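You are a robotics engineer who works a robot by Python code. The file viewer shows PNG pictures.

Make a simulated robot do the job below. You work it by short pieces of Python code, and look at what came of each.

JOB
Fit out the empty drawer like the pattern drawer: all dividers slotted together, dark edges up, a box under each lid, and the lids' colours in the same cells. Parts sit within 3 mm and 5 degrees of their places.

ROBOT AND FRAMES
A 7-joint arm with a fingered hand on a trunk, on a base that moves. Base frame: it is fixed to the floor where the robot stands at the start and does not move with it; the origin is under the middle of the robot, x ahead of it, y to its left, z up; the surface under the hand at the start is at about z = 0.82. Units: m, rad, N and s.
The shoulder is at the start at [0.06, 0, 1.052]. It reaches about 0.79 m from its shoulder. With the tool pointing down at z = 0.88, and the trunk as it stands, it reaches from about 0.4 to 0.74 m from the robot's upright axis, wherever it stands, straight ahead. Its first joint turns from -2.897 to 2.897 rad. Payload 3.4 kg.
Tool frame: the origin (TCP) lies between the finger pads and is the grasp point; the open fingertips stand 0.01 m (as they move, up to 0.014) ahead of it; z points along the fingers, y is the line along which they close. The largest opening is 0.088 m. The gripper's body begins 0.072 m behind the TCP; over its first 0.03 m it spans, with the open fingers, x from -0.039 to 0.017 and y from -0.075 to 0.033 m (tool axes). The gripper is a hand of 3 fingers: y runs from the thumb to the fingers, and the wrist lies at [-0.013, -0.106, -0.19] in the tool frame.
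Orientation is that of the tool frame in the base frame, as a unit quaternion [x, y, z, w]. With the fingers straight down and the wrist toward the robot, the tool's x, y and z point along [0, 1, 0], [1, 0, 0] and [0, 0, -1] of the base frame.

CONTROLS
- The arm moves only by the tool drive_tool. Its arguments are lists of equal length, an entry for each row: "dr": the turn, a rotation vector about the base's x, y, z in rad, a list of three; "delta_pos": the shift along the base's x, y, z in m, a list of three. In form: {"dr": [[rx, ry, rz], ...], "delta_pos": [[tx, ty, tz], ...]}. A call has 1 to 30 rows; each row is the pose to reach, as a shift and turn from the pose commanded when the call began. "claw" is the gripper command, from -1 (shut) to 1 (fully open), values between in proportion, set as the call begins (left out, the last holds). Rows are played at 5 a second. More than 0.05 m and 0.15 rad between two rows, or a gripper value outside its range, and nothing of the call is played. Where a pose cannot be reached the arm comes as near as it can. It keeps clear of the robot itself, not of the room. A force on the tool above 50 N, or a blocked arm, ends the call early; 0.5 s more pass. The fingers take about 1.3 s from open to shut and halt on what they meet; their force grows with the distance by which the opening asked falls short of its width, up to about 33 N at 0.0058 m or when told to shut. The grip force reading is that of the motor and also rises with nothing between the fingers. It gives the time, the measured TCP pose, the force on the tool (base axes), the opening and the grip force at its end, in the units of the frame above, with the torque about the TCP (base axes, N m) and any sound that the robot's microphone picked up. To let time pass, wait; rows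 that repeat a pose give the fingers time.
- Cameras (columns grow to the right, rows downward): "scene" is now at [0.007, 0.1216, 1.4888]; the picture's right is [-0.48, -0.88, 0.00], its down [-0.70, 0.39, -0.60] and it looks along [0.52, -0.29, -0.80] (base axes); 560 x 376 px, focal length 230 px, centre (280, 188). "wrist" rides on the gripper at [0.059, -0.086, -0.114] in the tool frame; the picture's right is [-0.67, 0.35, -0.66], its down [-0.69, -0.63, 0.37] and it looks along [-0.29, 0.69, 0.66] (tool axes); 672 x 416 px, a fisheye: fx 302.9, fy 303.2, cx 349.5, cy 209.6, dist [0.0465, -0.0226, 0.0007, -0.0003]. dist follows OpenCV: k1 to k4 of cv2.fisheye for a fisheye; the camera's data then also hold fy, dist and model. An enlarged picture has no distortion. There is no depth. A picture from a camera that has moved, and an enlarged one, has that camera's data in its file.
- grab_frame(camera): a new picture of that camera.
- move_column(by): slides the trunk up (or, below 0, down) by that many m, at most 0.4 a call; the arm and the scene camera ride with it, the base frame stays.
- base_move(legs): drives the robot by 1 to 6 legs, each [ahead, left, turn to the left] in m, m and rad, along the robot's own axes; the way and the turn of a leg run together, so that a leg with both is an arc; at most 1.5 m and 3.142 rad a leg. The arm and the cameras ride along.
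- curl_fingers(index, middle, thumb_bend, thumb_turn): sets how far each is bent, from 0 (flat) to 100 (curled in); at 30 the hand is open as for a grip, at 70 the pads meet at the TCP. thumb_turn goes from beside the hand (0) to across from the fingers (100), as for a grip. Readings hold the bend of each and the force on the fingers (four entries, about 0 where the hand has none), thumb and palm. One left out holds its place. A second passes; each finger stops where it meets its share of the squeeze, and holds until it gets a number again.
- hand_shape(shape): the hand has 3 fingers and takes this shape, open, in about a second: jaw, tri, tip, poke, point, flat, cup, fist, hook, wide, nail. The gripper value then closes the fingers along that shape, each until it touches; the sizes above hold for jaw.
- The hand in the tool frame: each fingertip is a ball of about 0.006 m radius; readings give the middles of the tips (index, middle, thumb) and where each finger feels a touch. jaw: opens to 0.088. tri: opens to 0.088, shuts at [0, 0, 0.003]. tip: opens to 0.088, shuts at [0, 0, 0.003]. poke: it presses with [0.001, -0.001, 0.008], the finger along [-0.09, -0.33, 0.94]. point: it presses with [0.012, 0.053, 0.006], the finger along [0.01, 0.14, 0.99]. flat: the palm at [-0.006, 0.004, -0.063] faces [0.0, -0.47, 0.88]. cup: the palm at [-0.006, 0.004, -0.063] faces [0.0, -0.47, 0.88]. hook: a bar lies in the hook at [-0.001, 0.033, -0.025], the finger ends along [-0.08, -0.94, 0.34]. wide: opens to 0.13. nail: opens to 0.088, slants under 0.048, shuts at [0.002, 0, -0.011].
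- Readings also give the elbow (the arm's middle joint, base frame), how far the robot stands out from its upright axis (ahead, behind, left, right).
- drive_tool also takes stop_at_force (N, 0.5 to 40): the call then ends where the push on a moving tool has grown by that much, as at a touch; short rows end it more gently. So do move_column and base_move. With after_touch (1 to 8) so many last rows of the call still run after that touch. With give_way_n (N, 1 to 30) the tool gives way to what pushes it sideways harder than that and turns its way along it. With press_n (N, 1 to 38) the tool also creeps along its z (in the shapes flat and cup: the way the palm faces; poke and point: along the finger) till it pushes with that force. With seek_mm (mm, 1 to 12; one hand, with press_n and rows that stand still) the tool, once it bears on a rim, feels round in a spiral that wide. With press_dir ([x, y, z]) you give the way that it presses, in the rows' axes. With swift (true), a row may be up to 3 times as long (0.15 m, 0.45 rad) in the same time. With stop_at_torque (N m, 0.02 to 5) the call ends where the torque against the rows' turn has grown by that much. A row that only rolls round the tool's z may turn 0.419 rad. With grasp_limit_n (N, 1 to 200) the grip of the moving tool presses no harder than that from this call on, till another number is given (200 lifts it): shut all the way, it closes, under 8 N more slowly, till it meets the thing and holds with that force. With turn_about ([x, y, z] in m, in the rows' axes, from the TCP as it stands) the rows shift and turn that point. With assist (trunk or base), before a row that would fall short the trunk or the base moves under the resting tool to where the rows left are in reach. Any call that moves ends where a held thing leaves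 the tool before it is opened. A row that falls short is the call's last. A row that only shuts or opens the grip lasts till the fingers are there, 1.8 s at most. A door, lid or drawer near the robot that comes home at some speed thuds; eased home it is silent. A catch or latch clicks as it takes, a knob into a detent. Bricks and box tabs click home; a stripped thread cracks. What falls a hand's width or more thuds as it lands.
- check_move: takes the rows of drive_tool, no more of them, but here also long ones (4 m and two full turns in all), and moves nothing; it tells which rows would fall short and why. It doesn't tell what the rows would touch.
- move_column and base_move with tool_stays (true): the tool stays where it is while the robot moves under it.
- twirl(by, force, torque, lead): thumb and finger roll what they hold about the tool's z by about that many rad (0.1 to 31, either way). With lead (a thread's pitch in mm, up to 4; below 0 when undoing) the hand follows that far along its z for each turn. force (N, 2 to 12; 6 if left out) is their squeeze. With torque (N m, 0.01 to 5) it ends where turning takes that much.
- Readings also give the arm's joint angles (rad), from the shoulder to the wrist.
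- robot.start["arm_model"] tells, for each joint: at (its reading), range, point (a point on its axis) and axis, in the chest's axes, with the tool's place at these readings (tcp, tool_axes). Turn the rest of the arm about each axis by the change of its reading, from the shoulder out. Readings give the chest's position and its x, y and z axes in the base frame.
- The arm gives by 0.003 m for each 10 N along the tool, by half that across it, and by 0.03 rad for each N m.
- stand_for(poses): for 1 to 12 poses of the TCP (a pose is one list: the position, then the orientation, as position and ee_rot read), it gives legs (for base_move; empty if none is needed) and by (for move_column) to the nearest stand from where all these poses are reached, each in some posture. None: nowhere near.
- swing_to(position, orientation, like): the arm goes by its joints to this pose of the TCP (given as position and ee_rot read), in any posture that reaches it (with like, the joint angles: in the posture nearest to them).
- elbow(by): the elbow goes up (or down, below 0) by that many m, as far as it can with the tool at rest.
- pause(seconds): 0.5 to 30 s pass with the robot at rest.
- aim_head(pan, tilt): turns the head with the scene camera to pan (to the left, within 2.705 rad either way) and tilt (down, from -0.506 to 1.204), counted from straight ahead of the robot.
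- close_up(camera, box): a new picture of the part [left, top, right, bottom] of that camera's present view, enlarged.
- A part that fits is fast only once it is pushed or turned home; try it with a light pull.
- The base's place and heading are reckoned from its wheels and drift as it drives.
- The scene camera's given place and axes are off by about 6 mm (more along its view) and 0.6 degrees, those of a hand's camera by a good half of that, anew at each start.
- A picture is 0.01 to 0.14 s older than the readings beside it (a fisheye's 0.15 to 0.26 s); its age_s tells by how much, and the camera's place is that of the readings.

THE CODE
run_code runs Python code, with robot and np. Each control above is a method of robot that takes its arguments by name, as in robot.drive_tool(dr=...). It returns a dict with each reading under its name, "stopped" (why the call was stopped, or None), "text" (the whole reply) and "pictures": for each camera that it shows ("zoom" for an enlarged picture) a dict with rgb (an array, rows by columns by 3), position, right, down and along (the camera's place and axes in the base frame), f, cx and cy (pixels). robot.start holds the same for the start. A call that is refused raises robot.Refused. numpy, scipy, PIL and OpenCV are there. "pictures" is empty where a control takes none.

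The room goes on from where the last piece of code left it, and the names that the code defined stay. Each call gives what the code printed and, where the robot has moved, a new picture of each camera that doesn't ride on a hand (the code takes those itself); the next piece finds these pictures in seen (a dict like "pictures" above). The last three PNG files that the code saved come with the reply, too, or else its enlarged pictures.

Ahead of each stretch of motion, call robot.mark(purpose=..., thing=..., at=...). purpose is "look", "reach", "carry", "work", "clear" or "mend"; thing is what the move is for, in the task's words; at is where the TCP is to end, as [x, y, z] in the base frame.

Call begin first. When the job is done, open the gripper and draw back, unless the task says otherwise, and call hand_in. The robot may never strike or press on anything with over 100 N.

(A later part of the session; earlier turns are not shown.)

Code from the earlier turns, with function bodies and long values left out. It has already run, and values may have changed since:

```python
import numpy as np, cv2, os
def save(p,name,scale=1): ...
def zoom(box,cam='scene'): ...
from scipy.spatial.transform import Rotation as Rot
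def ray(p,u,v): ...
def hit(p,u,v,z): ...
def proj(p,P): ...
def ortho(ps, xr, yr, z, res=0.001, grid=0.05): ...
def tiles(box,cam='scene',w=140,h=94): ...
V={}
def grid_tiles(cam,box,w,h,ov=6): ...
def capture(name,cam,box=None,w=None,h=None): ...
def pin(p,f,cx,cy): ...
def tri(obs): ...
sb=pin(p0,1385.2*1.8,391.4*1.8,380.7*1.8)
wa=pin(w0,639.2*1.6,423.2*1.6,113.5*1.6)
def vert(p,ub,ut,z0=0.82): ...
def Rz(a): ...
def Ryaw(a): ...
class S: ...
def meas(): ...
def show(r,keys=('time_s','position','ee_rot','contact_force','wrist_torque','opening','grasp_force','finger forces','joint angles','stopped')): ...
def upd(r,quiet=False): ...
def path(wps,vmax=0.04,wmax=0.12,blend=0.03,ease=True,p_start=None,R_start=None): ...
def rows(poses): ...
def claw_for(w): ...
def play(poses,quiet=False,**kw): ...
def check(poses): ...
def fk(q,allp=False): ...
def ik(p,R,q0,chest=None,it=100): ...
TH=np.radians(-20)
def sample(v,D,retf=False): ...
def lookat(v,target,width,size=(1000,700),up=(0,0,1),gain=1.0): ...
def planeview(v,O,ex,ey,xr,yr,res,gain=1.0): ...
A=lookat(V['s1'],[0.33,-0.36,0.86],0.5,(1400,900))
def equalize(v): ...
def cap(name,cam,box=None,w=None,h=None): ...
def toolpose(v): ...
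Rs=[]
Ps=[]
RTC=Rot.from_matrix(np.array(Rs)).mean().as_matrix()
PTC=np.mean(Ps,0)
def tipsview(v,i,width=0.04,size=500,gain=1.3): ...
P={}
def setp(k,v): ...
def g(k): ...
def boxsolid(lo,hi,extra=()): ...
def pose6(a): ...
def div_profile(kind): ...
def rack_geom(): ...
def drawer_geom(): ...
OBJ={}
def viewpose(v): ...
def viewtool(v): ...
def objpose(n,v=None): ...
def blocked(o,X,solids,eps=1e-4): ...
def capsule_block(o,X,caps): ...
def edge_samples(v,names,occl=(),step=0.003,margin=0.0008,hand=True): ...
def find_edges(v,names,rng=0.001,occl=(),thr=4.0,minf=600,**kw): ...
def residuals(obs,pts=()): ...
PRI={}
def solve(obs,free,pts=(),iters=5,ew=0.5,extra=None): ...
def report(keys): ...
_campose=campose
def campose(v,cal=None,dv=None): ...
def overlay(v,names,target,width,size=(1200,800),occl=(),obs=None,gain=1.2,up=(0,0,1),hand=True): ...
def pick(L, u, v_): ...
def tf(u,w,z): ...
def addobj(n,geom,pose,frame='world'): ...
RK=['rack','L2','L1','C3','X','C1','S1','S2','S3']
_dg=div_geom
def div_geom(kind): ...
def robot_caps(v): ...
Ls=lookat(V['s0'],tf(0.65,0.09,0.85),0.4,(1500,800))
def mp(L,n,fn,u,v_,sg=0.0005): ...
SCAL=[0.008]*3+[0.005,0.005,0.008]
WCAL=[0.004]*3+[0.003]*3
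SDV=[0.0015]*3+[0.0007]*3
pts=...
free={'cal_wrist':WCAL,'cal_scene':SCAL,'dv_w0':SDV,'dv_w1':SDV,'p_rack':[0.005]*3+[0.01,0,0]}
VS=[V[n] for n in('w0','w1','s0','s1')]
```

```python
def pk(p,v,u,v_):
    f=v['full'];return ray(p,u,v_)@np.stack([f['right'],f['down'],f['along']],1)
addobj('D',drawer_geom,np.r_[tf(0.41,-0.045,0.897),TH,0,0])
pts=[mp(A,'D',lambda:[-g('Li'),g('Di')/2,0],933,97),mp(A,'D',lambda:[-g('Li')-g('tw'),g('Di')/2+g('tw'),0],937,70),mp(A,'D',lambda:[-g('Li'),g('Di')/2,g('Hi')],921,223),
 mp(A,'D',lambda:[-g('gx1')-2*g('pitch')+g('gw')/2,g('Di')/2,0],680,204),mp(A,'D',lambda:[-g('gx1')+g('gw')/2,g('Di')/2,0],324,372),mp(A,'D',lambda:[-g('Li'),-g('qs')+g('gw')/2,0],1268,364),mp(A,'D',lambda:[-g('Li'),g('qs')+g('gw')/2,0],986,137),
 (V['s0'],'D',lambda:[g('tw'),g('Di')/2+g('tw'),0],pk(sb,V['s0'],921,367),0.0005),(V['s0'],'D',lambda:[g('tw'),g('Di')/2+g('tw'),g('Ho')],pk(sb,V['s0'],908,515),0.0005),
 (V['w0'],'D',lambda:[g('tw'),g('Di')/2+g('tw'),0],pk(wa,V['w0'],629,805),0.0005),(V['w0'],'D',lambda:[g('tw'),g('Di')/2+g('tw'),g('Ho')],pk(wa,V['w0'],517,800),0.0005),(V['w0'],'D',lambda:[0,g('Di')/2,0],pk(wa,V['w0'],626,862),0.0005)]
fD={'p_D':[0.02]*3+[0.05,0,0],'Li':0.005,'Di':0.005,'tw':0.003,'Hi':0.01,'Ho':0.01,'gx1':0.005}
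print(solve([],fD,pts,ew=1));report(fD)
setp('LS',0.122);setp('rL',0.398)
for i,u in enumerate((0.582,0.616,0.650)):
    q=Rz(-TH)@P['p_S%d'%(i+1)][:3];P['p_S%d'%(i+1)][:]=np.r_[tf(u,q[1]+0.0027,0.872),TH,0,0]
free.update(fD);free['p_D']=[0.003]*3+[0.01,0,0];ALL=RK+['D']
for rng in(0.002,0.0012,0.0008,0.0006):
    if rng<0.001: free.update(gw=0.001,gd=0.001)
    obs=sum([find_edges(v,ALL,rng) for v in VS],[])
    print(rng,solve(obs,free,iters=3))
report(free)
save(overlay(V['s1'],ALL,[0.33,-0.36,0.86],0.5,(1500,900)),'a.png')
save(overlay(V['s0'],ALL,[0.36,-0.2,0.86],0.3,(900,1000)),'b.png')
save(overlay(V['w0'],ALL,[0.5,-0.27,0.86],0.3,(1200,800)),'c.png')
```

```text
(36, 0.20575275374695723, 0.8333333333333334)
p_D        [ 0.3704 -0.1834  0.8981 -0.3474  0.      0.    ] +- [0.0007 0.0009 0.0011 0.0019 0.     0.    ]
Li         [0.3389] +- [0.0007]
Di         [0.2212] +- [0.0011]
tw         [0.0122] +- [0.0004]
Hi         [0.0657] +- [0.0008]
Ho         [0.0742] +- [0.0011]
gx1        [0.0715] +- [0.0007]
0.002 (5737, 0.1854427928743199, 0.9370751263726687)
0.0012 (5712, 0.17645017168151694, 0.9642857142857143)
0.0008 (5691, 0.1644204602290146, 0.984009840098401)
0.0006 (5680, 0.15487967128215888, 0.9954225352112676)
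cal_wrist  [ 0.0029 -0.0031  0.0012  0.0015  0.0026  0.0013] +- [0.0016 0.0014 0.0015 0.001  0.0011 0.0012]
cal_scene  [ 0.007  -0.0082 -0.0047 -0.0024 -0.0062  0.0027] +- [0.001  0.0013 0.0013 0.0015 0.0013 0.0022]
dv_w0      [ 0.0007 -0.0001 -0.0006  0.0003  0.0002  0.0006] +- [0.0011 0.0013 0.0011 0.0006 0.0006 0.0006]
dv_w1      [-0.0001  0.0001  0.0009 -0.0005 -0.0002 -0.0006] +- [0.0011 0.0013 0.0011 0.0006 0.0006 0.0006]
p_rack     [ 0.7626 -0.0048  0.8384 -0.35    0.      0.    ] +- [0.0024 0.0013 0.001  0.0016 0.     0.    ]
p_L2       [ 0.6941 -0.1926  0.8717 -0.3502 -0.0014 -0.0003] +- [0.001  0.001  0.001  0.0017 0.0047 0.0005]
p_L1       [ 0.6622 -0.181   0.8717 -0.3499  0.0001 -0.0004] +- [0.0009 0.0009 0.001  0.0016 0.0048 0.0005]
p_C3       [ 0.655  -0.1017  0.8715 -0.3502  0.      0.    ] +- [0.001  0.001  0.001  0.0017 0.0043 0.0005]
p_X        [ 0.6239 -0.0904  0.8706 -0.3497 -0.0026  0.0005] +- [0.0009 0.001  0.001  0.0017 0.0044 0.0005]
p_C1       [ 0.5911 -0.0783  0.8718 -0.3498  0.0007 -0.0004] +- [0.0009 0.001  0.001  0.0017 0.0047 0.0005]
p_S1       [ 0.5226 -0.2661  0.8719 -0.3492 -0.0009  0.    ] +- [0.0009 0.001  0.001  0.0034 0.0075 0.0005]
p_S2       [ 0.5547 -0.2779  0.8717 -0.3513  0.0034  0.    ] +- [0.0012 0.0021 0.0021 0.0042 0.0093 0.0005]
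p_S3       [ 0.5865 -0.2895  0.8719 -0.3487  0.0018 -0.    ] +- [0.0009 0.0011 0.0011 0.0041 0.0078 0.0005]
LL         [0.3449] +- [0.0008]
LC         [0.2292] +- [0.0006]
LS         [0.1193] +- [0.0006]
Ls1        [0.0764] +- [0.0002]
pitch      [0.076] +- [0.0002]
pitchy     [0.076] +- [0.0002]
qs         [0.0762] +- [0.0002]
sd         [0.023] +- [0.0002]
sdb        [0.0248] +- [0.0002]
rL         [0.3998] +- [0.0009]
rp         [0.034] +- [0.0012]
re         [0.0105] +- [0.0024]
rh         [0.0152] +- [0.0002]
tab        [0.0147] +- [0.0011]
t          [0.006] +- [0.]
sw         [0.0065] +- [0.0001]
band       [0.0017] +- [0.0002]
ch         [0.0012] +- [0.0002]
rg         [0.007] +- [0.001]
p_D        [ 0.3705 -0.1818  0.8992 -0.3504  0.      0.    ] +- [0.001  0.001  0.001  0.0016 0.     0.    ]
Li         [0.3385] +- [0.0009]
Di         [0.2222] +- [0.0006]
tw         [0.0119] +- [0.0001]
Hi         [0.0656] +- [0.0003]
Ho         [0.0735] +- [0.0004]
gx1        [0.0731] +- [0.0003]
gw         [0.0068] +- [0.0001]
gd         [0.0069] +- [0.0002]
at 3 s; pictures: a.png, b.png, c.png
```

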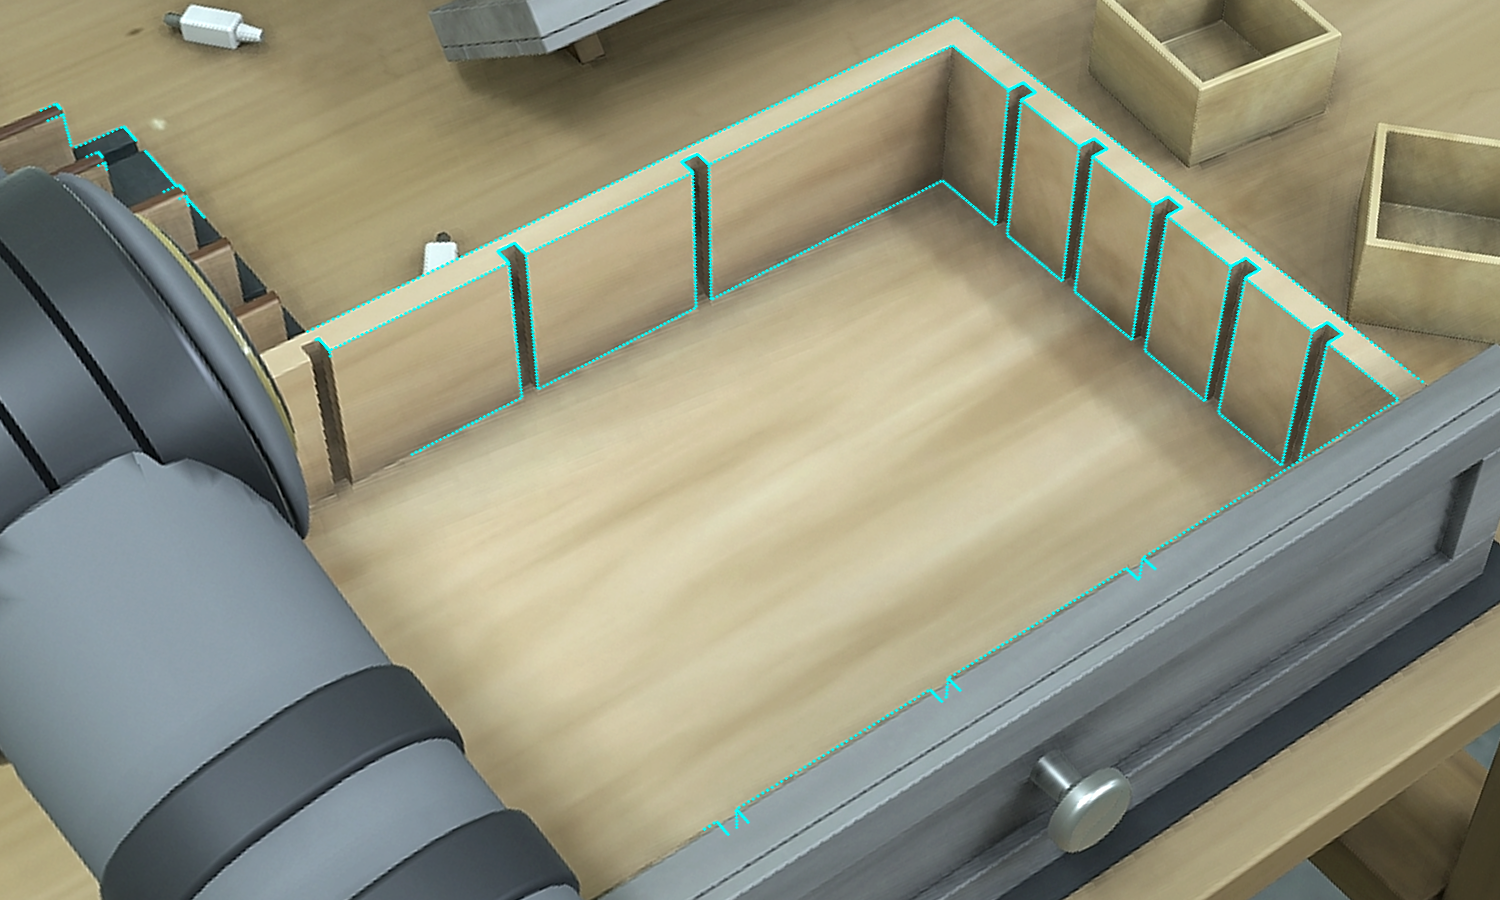

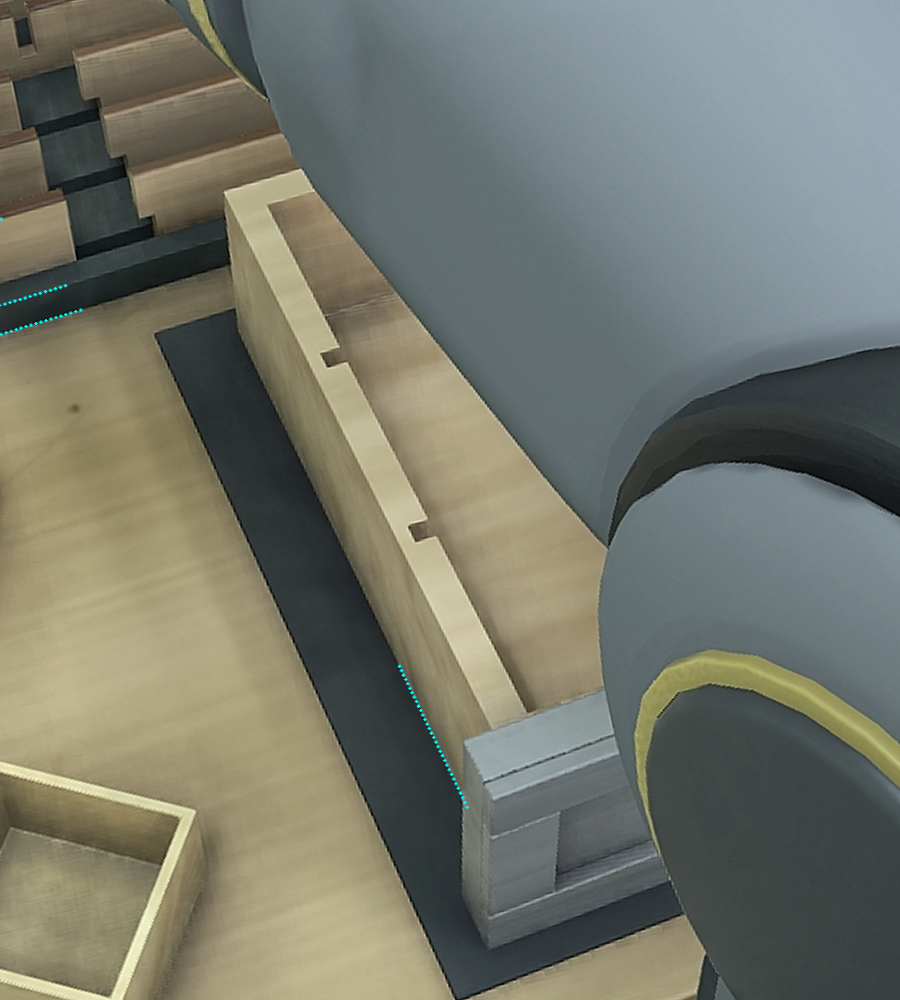

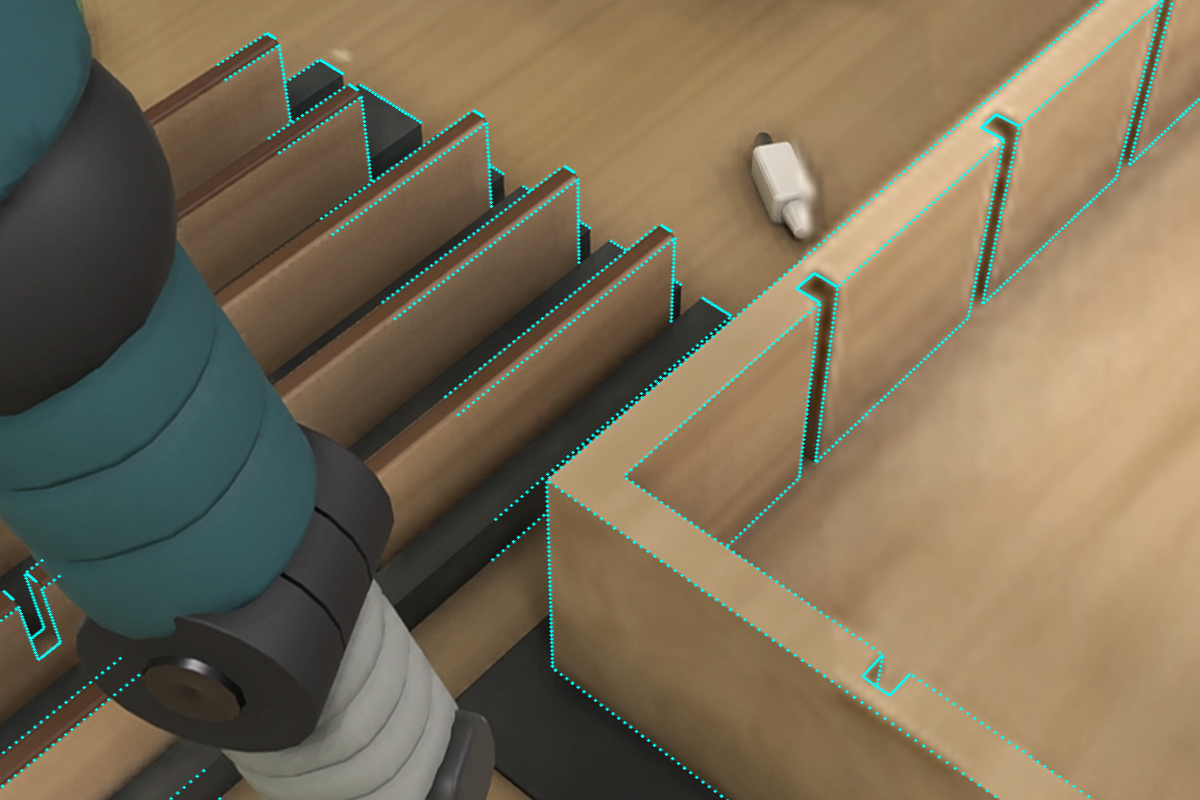

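```python
setp('fh',0.02)
def hit_tool(L,u,v_,x):
    o,R=viewtool(L['view']);c,Rc=viewpose(L['view']);d=R.T@Rc@pick(L,u,v_);c=R.T@(c-o);return c+d*(x-c[0])/d[0]
def toolview(v,c=(0,0,-0.02),width=0.11,size=(1100,1000)):
    o,R=viewtool(v);L=lookat(v,o+R@np.array(c),width,size,up=-R[:,2],gain=1.4)
    for cc in o+np.array(v['state']['fingertips'])@R.T:
        uv=proj(L,cc);r=L['f']*0.006/np.linalg.norm(cc-L['position']);cv2.circle(L['rgb'],tuple(np.round(uv).astype(int)),int(r),(255,0,0),1)
    return L
T1=toolview(V['w1']);save(T1,'a.png')
T0_=toolview(V['w0'],width=0.15);save(T0_,'b.png')
print(viewtool(V['w1']),toolpose(V['w1'])[0],toolpose(V['w0'])[0])
print(fk(np.array(S.last['joint angles']))[0]+S.last['chest position'])
```

```text
(array([ 0.6972, -0.1919,  0.9354]), array([[ 0.3407,  0.9402, -0.0018],
       [ 0.9402, -0.3407,  0.0009],
       [ 0.0003, -0.002 , -1.    ]])) [ 0.6976 -0.1917  0.936 ] [ 0.4643 -0.0177  1.1283]
[ 0.6992 -0.1928  0.9363]
at 3 s; pictures: a.png, b.png
```

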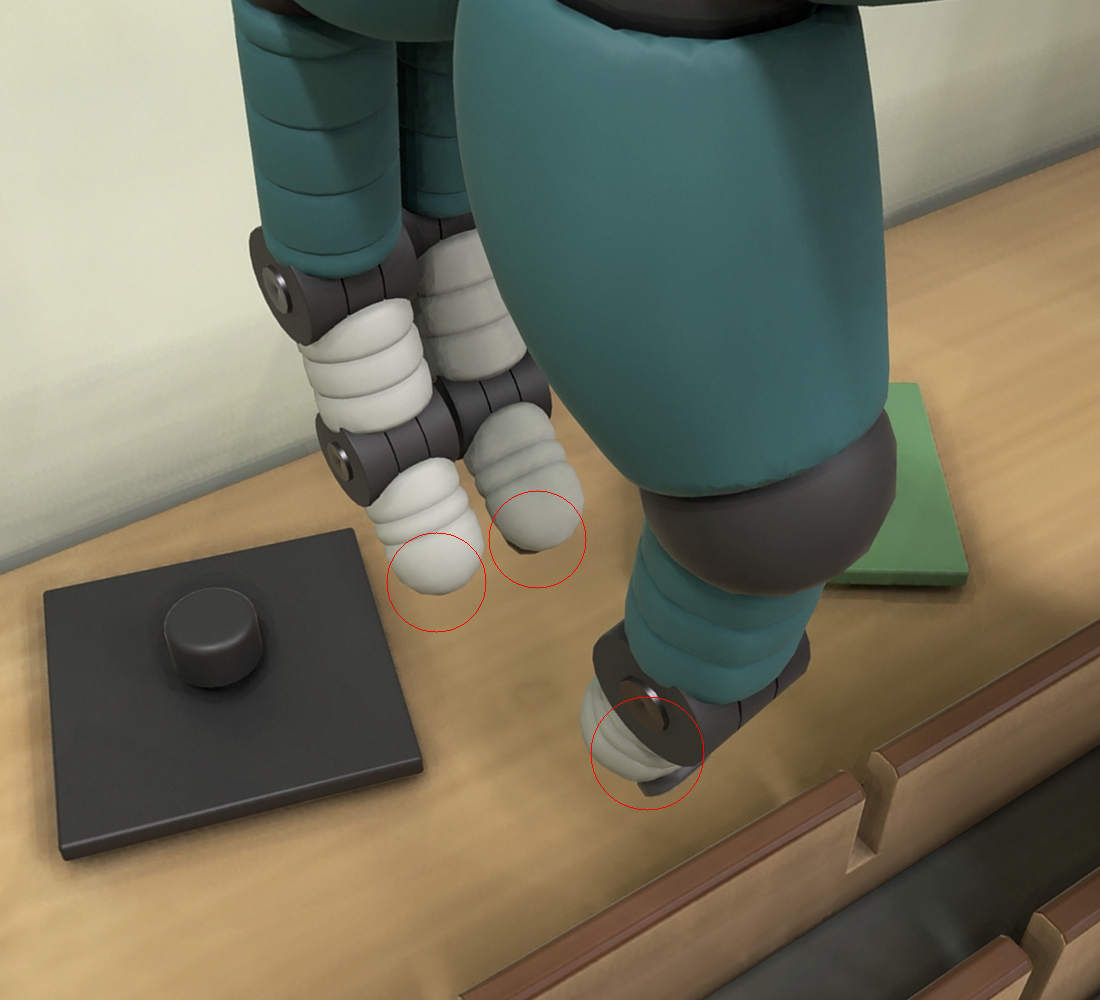

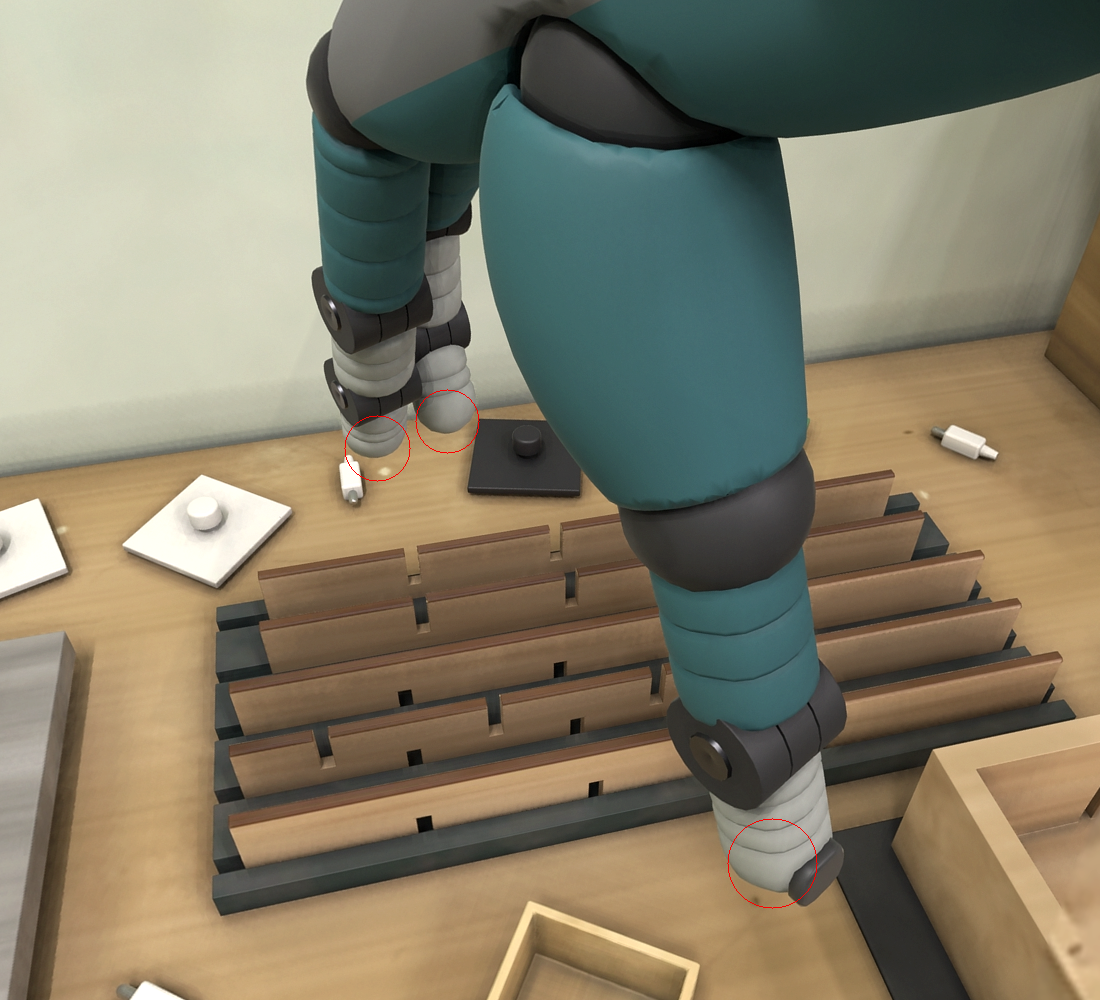

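```python
print('22mm: thumb IP',hit_tool(T1,703,680,0.0),'MCP',hit_tool(T1,767,490,-0.002),'tip',hit_tool(T1,635,727,0))
print('index DIP',hit_tool(T1,387,447,0.0055),'PIP',hit_tool(T1,333,275,0.006),'tip',hit_tool(T1,434,550,0.005))
print('88mm: thumb IP',hit_tool(T0_,757,735,0.0),'MCP',hit_tool(T0_,718,505,-0.002),'tip',hit_tool(T0_,772,848,0))
print('index DIP',hit_tool(T0_,373,385,0.0055),'PIP',hit_tool(T0_,371,308,0.006),'tip',hit_tool(T0_,373,428,0.005))
```

```text
22mm: thumb IP [ 0.     -0.0253 -0.0174] MCP [-0.002  -0.0279 -0.0415] tip [ 0.     -0.0159 -0.0008]
index DIP [ 0.0055  0.0256 -0.0112] PIP [ 0.006   0.0339 -0.03  ] tip [ 0.005   0.0167 -0.0018]
88mm: thumb IP [ 0.     -0.0427 -0.017 ] MCP [-0.002  -0.0294 -0.0409] tip [ 0.     -0.0487 -0.001 ]
index DIP [ 0.0055  0.0454 -0.0137] PIP [ 0.006   0.0403 -0.0313] tip [ 0.005   0.0496 -0.0016]
at 3 s; pictures: none, as the robot has not moved
```

```python
addobj('hand',lambda:([],[]),np.zeros(6),'tool')
TIPS=[]
def tipobs(L,i,u,v_,sg=0.002):
    t=list(L['view']['state']['fingertips'][i]);TIPS.append((L['view'],'hand',lambda t=t:t,pick(L,u,v_),sg))
tipobs(T1,2,635,727);tipobs(T1,0,434,550);tipobs(T1,1,535,505);tipobs(T0_,2,772,848);tipobs(T0_,0,373,428);tipobs(T0_,1,444,403)
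def robot_caps(v):
    st=v['state'];caps=[]
    if v['cam']=='wrist': o,R=viewtool(v)
    else:
        o=np.array(st['position']);R=Rot.from_quat(st['ee_rot']).as_matrix()
        _,_,pts,_=fk(np.array(st['joint angles']),True);C=np.array(st['chest axes']).T;pts=pts@C.T+st['chest position']
        caps+=[(pts[0],pts[1],0.05),(pts[1],pts[3],0.04),(pts[3],pts[5],0.04),(pts[5],o+R@[-0.013,-0.02,-0.08],0.03)]
    T=np.array(st['fingertips']);w=lambda p:o+R@np.array(p,float)
    th=T[2];k=th*[1,0.58,0]+np.array([0,-0.015,-0.014])
    caps+=[(w(th),w(k),0.008),(w(k),w([-0.002,-0.028,-0.04]),0.009),(w([-0.002,-0.028,-0.04]),w([-0.004,-0.015,-0.07]),0.011)]
    for i in(0,1):
        k=T[i]*[1,0.6,0]+[0,0.016,-0.009];caps+=[(w(T[i]),w(k),0.007),(w(k),w([T[i][0],0.036,-0.028]),0.008)]
    return caps
for k in free:
    if k.startswith('p_'): free[k]=[0.01]*3+list(free[k][3:])
def tablez(): return (P['p_rack'][2]-g('rh')-0.82)/0.002
for rng in(0.0008,0.0006):
    obs=sum([find_edges(v,ALL,rng) for v in VS],[])
    print(rng,solve(obs,free,TIPS,iters=3,extra=tablez))
report(['cal_wrist','cal_scene','p_rack','p_L2','p_D','Li','Di','Hi','gx1','gw','LL','LC'])
o,R=viewtool(V['w1']);t,Rd=objpose('L2');print(o,R.T@(t-o),Rot.from_matrix(R.T@Rd).as_rotvec(),S.p)
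```

```text
0.0008 (6235, 0.1539915600837214, 0.9887730553327987)
0.0006 (6288, 0.15157695450528053, 0.9955470737913485)
cal_wrist  [ 0.0028 -0.0033  0.0012 -0.0006  0.0038  0.0023] +- [0.0016 0.0014 0.0015 0.0012 0.0013 0.0017]
cal_scene  [ 0.007  -0.008  -0.0048 -0.0026 -0.004   0.0042] +- [0.0009 0.0013 0.0012 0.0017 0.0015 0.0024]
p_rack     [ 0.762  -0.0044  0.8359 -0.3499  0.      0.    ] +- [0.0029 0.0018 0.0014 0.0016 0.     0.    ]
p_L2       [ 0.6935 -0.1922  0.8691 -0.3502 -0.0007 -0.0003] +- [0.0015 0.0015 0.0014 0.0016 0.0047 0.0005]
p_D        [ 0.3698 -0.1814  0.8967 -0.3503  0.      0.    ] +- [0.0014 0.0014 0.0014 0.0016 0.     0.    ]
Li         [0.3385] +- [0.0009]
Di         [0.2222] +- [0.0006]
Hi         [0.0656] +- [0.0002]
gx1        [0.0731] +- [0.0003]
gw         [0.0068] +- [0.0001]
LL         [0.3449] +- [0.0008]
LC         [0.2292] +- [0.0006]
[ 0.6972 -0.192   0.9353] [-0.0014 -0.0033  0.0662] [-0.0027 -0.0005  0.0025] [ 0.695 -0.193  0.935]
at 3 s; pictures: none, as the robot has not moved
```

```python
V['w1']['cmd']=(S.p.copy(),S.R.copy())
def cap(name,cam,box=None,w=None,h=None):
    v=capture(name,cam,box,w,h);v['state']=S.last;v['cmd']=(S.p.copy(),S.R.copy());equalize(v)
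    if cam=='wrist': setp('dv_'+name,np.zeros(6));PRI['dv_'+name]=np.zeros(6)
    return v
def cmd_for(v,p,R):
    o,Rt=viewtool(v);cp,cR=v['cmd'];return cp+(np.array(p)-o),R@Rt.T@cR
t,Rd=objpose('L2');Rg=Ryaw(P['p_L2'][3]);pg=t+Rg@[0,-0.0005,0.008]
pc,Rc_=cmd_for(V['w1'],pg,Rg);print(pc)
robot.mark(purpose='reach',thing='rear long divider',at=[float(x) for x in pg])
ps=path([(pc+[0,0,0.03],Rc_),(pc,Rc_)],vmax=0.015,blend=0.01)
r=play(ps,claw=claw_for(0.016))
print(r['fingertips'])
if not r['stopped'] and max(r['finger forces'])<1:
    r=play([(S.p,S.R)],claw=-1);print(r['text'])
v=cap('w2','wrist',[60,0,500,416]);save(v['full'],'a.png',1.6)
save(toolview(v),'b.png')
```

```text
[ 0.6908 -0.193   0.8608]
time_s 5.2 | position [0.693, -0.1938, 0.8629] | ee_rot [0.819, 0.574, -0.001, 0.0] | contact_force [0.4, -0.6, -0.2] | wrist_torque [0.03, 0.0, 0.02] | opening 0.0153 | grasp_force 0.0 | finger forces [0.1, 0.0, 0.1, 0.0, 0.1, 0.0] | joint angles [0.251, 1.161, -0.147, 0.759, 0.152, 0.586, -0.016] | stopped None
[[0.005, 0.0141, 0.0034], [-0.0093, 0.0134, 0.0034], [-0.0001, -0.0139, 0.0034]]
time_s 6.4 | position [0.693, -0.1938, 0.8627] | ee_rot [0.819, 0.574, -0.001, 0.0] | contact_force [0.2, 0.1, 0.4] | wrist_torque [-0.04, -0.03, 0.0] | opening 0.0014 | grasp_force 32.8 | finger forces [17.3, 9.4, 0.0, 0.0, 26.5, 0.1] | joint angles [0.251, 1.161, -0.147, 0.761, 0.152, 0.586, -0.016] | stopped None
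time_s: 6.4
position: [0.693, -0.1938, 0.8627]
ee_rot: [0.819, 0.574, -0.001, 0.0]
contact_force: [0.2, 0.1, 0.4]
mean force: [-0.02, -0.11, 0.36]
wrist_torque: [-0.04, -0.03, 0.0]
opening: 0.0014
grasp_force: 32.8
shape: jaw
bend: [70.0, 70.0, 69.0, 100.0]
finger forces: [17.3, 9.4, 0.0, 0.0, 26.5, 0.1]
fingertips: [[0.0062, 0.0052, 0.0032], [-0.0083, 0.0061, 0.0033], [-0.0004, -0.0068, 0.0016]]
touch: [[0.007, 0.0032, 0.003], [-0.0086, 0.0025, 0.003], [-0.0001, -0.0035, 0.0017]]
joint angles: [0.251, 1.161, -0.147, 0.761, 0.152, 0.586, -0.016]
elbow: [0.3034, -0.0695, 1.1248]
joints allow a turn about the tool's z of: [0.524, -0.349]
trunk travel left (down, up): [-0.525, 0.065]
robot x, y, heading: [0.0003, 0.0013, -0.003]
stands out: [0.73, 0.245, 0.238, 0.236]
chest position: [0.001, 0.0003, 1.0516]
chest axes: [[1.0, 0.0, -0.0003], [0.0, 1.0, -0.0002], [0.0003, 0.0002, 1.0]]
head pan, tilt: [-0.501, 0.932]
at 6 s; pictures: scene, a.png, b.png
```

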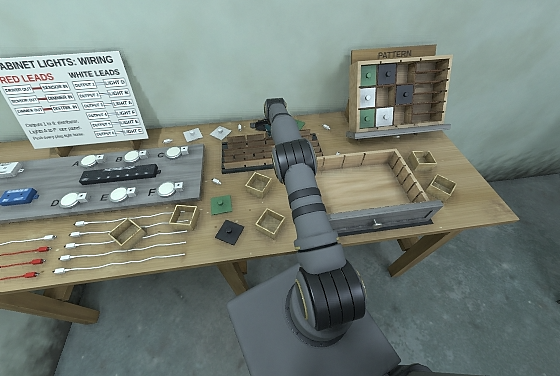

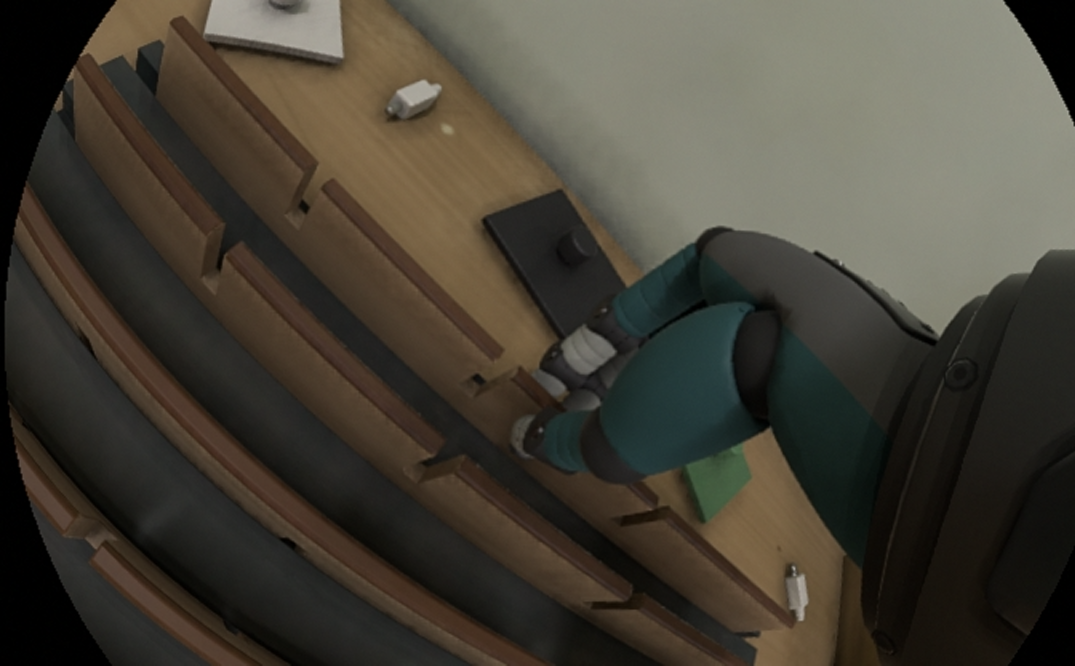

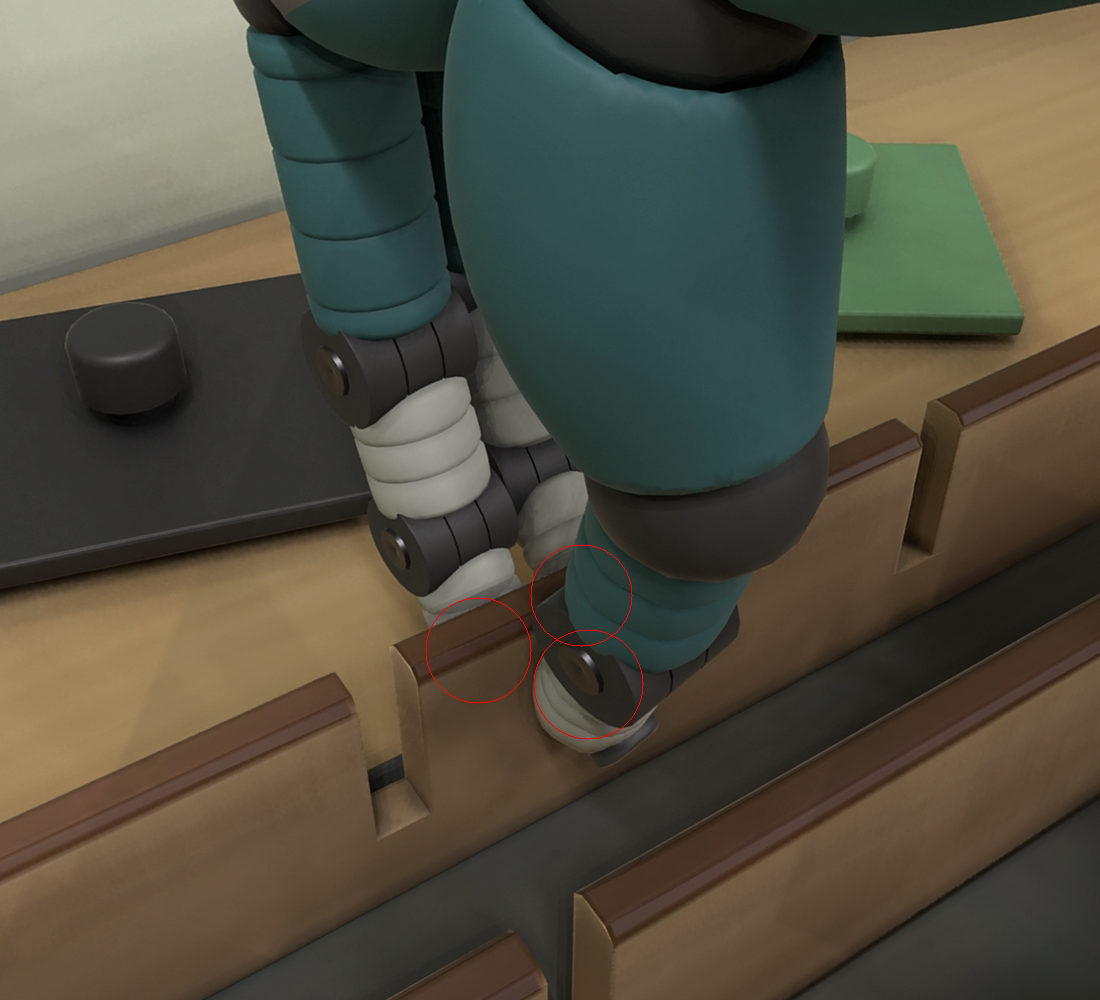

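```python
def fitview(v,names,occl=(),free=None,rngs=(0.003,0.002,0.0012,0.0008,0.0006),dv=True,verbose=True,**kw):
    fr=dict(free or {})
    if dv: fr['dv_'+v['name']]=[0.003]*3+[0.002]*3
    keep={k:PRI.get(k) for k in fr}
    for k in fr:
        if k not in PRI: PRI[k]=P[k].copy()
    for rng in rngs:
        ob=find_edges(v,names,rng,occl,**kw);s=solve(ob,fr,iters=3)
    for k,a in keep.items():
        if a is None: PRI.pop(k)
    if verbose: print(v['name'],s,{o['obj']:len(o['idx']) for o in ob});report(fr)
    return ob
def inhand(n,v):
    o,R=viewtool(v);t,Rd=objpose(n,v);M=R.T@Rd;yaw=np.arctan2(M[1,0],M[0,0]);rv=Rot.from_matrix(Rz(-yaw)@M).as_rotvec()
    return np.r_[R.T@(t-o),yaw,rv[0],rv[1]]
ob=fitview(V['w2'],[n for n in RK if n!='L2'],occl=['L2'])
OBS0=obs+ob
addobj('h',lambda:div_geom('L'),inhand('L2',V['w2']),'tool');print(P['p_h'])
ob=fitview(V['w2'],['h'],occl=[n for n in RK if n!='L2'],free={'p_h':[0.002]*3+[0.01,0.03,0.01]},dv=False)
print(viewtool(V['w2'])[0],pg,toolpose(V['w2'])[0])
def div_target(kind,i,lift=0.0):
    """pose of a divider's frame (top middle) when seated, raised by lift"""
    t,R=objpose('D');z=g('Hi')-g('H')-lift
    if kind=='L': return t+R@[-g('gx1')+g('Ls1')-g('LL')/2,(0.5-i)*g('pitchy'),z],R
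def tool_for(t,R,key='p_h'):
    a=P[key];M=Rz(a[3])@Rot.from_rotvec([a[4],a[5],0]).as_matrix();Rt=R@M.T;return t-Rt@a[:3],Rt
t,R=div_target('L',0,g('Hi')+0.012);pt,Rt=tool_for(t,R);pc,Rc_=cmd_for(V['w2'],pt,Rt);print(pt,pc)
ps=path([(S.p+[0,0,0.075],S.R),(S.p+[-0.02,0,0.108],S.R),(pc+[0.02,0,0.016],Rc_),(pc,Rc_)],vmax=0.028,blend=0.02)
print(len(ps),check(ps));print(np.array([p for p,R in ps]))
```

```text
w2 (574, 0.14545251725632646, 0.9547038327526133) {'rack': 25, 'L1': 280, 'C3': 141, 'X': 70, 'C1': 58}
dv_w2      [ 0.0001 -0.0007  0.0011  0.001   0.0003  0.0012] +- [0.0006 0.0011 0.0003 0.0001 0.0001 0.0001]
[ 0.001  -0.0002 -0.0072  0.0024 -0.0016  0.0001]
w2 (265, 0.545953479564337, 0.9924528301886792) {'h': 265}
p_h        [ 0.001   0.0003 -0.0072  0.0019  0.0156  0.0008] +- [0.0001 0.0001 0.0001 0.0006 0.0046 0.0009]
[ 0.6934 -0.1932  0.8619] [ 0.693  -0.192   0.8611] [ 0.6922 -0.1936  0.8606]
[ 0.3468 -0.3542  0.9485] [ 0.3443 -0.3539  0.9474]
19 every row is in reach
fingertips at the last pose, as now bent (base frame): [[0.353, -0.351, 0.945], [0.348, -0.365, 0.945], [0.34, -0.352, 0.946]]
[[ 0.6908 -0.193   0.8731]
 [ 0.6908 -0.193   0.895 ]
 [ 0.6905 -0.193   0.9223]
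 [ 0.683  -0.193   0.9484]
 [ 0.6642 -0.1971  0.9667]
 [ 0.6399 -0.2092  0.9683]
 [ 0.6157 -0.2219  0.9678]
 [ 0.5915 -0.2346  0.9674]
 [ 0.5673 -0.2473  0.967 ]
 [ 0.5431 -0.26    0.9666]
 [ 0.5189 -0.2728  0.9661]
 [ 0.4946 -0.2855  0.9657]
 [ 0.4704 -0.2982  0.9653]
 [ 0.4462 -0.3109  0.9649]
 [ 0.422  -0.3236  0.9644]
 [ 0.3978 -0.3363  0.964 ]
 [ 0.3734 -0.3486  0.9628]
 [ 0.3539 -0.3539  0.9551]
 [ 0.3443 -0.3539  0.9474]]
at 6 s; pictures: scene
```

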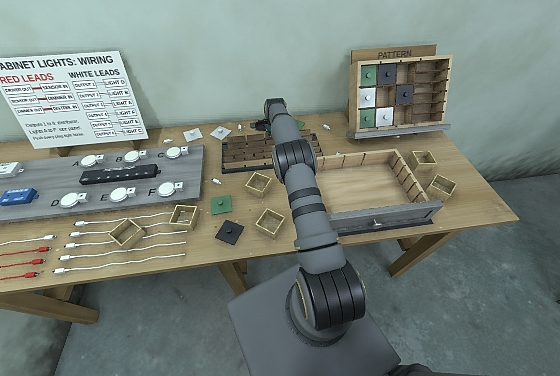

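```python
La=lookat(V['s1'],tf(0.68,-0.4,0.97),0.55,(1200,1000));save(La,'a.png')
Lb=lookat(V['w0'],tf(0.68,-0.27,0.9),0.3,(1000,900));save(Lb,'b.png')
```

```text
at 6 s; pictures: a.png, b.png
```

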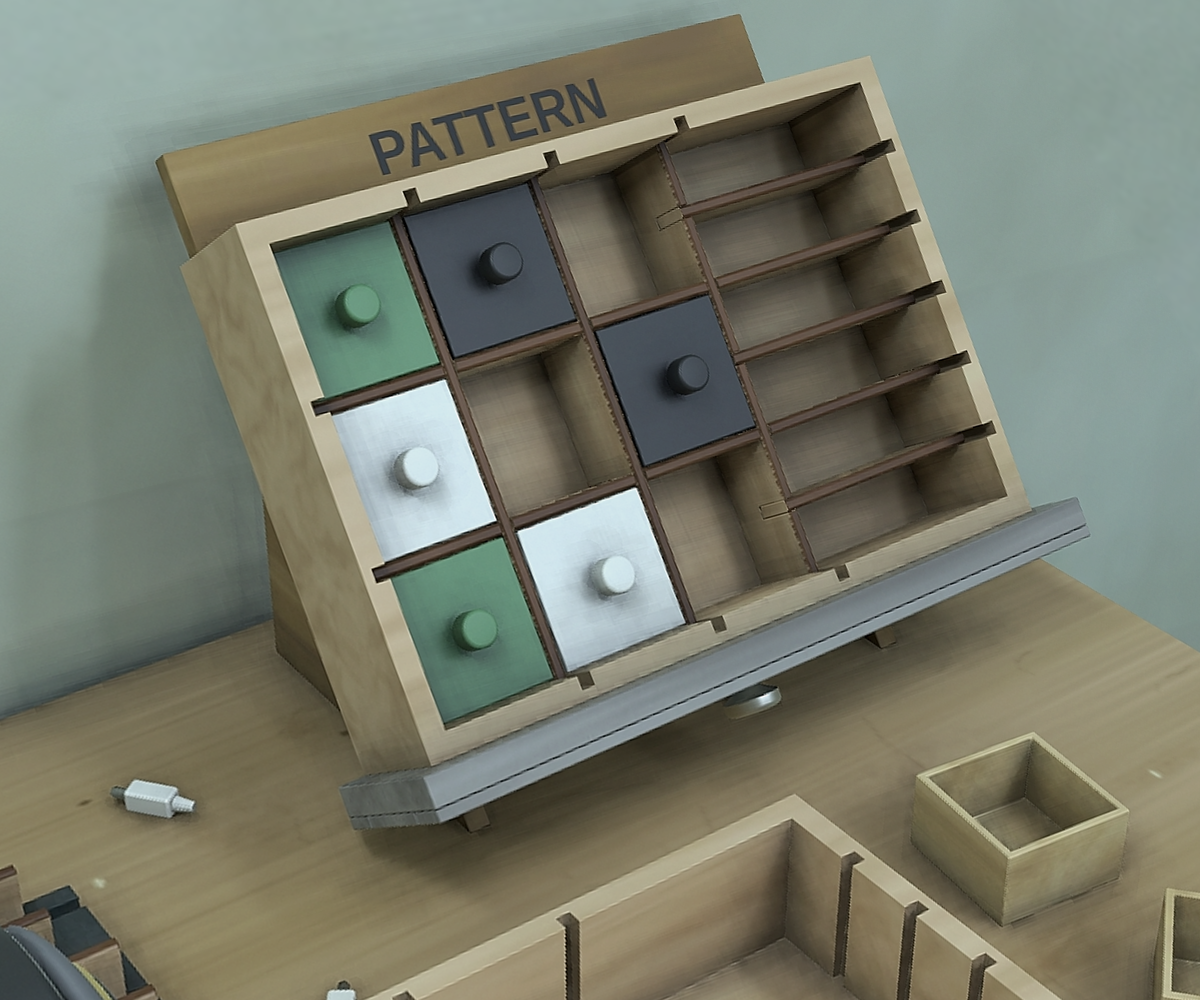

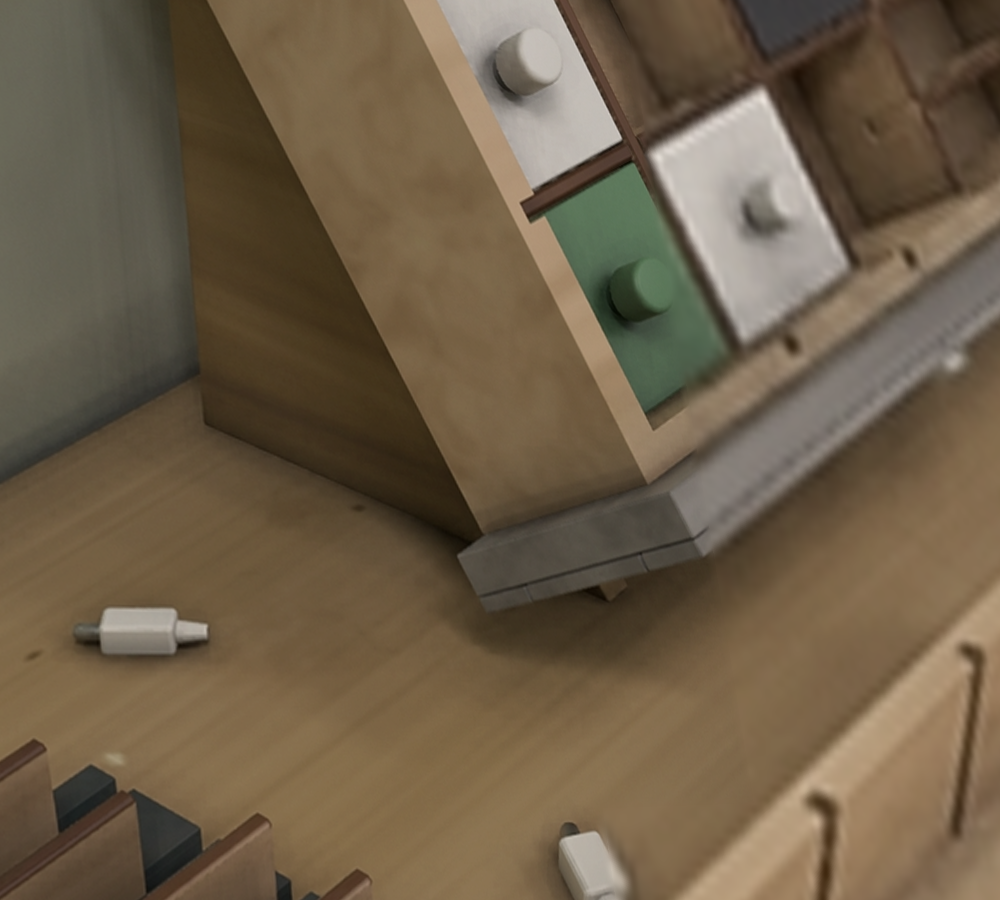

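```python
for o in ([(La,422,769),(Lb,670,492)],[(La,441,823),(Lb,706,555)],[(La,372,569),(Lb,521,203)],[(La,340,787),(Lb,457,555)]):
    X,e=tri(o);print(Rz(-TH)@X,np.round(e,4))
print([np.round(Rz(-TH)@p,3) for p,R in ps])
```

```text
[ 0.6128 -0.2591  0.9191] [0.0017 0.0017]
[ 0.599  -0.2586  0.9019] [0.0001 0.0001]
[ 0.6789 -0.2782  0.9787] [0. 0.]
[ 0.6895 -0.2607  0.8628] [0. 0.]
[array([0.715, 0.055, 0.873]), array([0.715, 0.055, 0.895]), array([0.715, 0.055, 0.922]), array([0.708, 0.052, 0.948]), array([0.692, 0.042, 0.967]), array([0.673, 0.022, 0.968]), array([0.654, 0.002, 0.968]), array([ 0.636, -0.018,  0.967]), array([ 0.618, -0.038,  0.967]), array([ 0.599, -0.059,  0.967]), array([ 0.581, -0.079,  0.966]), array([ 0.562, -0.099,  0.966]), array([ 0.544, -0.119,  0.965]), array([ 0.526, -0.14 ,  0.965]), array([ 0.507, -0.16 ,  0.964]), array([ 0.489, -0.18 ,  0.964]), array([ 0.47 , -0.2  ,  0.963]), array([ 0.454, -0.212,  0.955]), array([ 0.445, -0.215,  0.947])]
at 6 s; pictures: none, as the robot has not moved
```

```python
pseat=tool_for(*div_target('L',0))[0]
robot.mark(purpose='carry',thing='first long divider',at=[float(x) for x in pseat])
ps=path([(S.p+[0,0,0.075],S.R),(S.p+[-0.02,0,0.108],S.R),(tf(0.56,-0.04,0.97),Rc_),(pc+[0.02,0,0.016],Rc_),(pc,Rc_)],vmax=0.028,blend=0.02)
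r=play(ps);print(r['touch'],r['fingertips'])
v=cap('w3','wrist',[30,0,520,416]);save(v['full'],'a.png',1.6)
v=cap('s3','scene',[270,120,460,250])
save(zoom([260,120,460,254]),'b.png',2)
```

```text
time_s 11.2 | position [0.3455, -0.3542, 0.9492] | ee_rot [0.819, 0.574, 0.004, 0.007] | contact_force [0.8, -0.4, -0.4] | wrist_torque [-0.04, -0.03, 0.01] | opening 0.0 | grasp_force 32.7 | finger forces [19.9, 10.5, 0.0, 0.0, 30.4, 0.0] | joint angles [1.164, 0.278, 0.105, 1.925, 0.794, 0.562, -1.33] | stopped None
[[0.0052, 0.0035, 0.0028], [-0.0083, 0.0034, 0.0031], [0.0011, -0.0028, 0.002]] [[0.005, 0.006, 0.0018], [-0.0079, 0.006, 0.0029], [0.0008, -0.0059, 0.0021]]
at 11 s; pictures: scene, a.png, b.png
```

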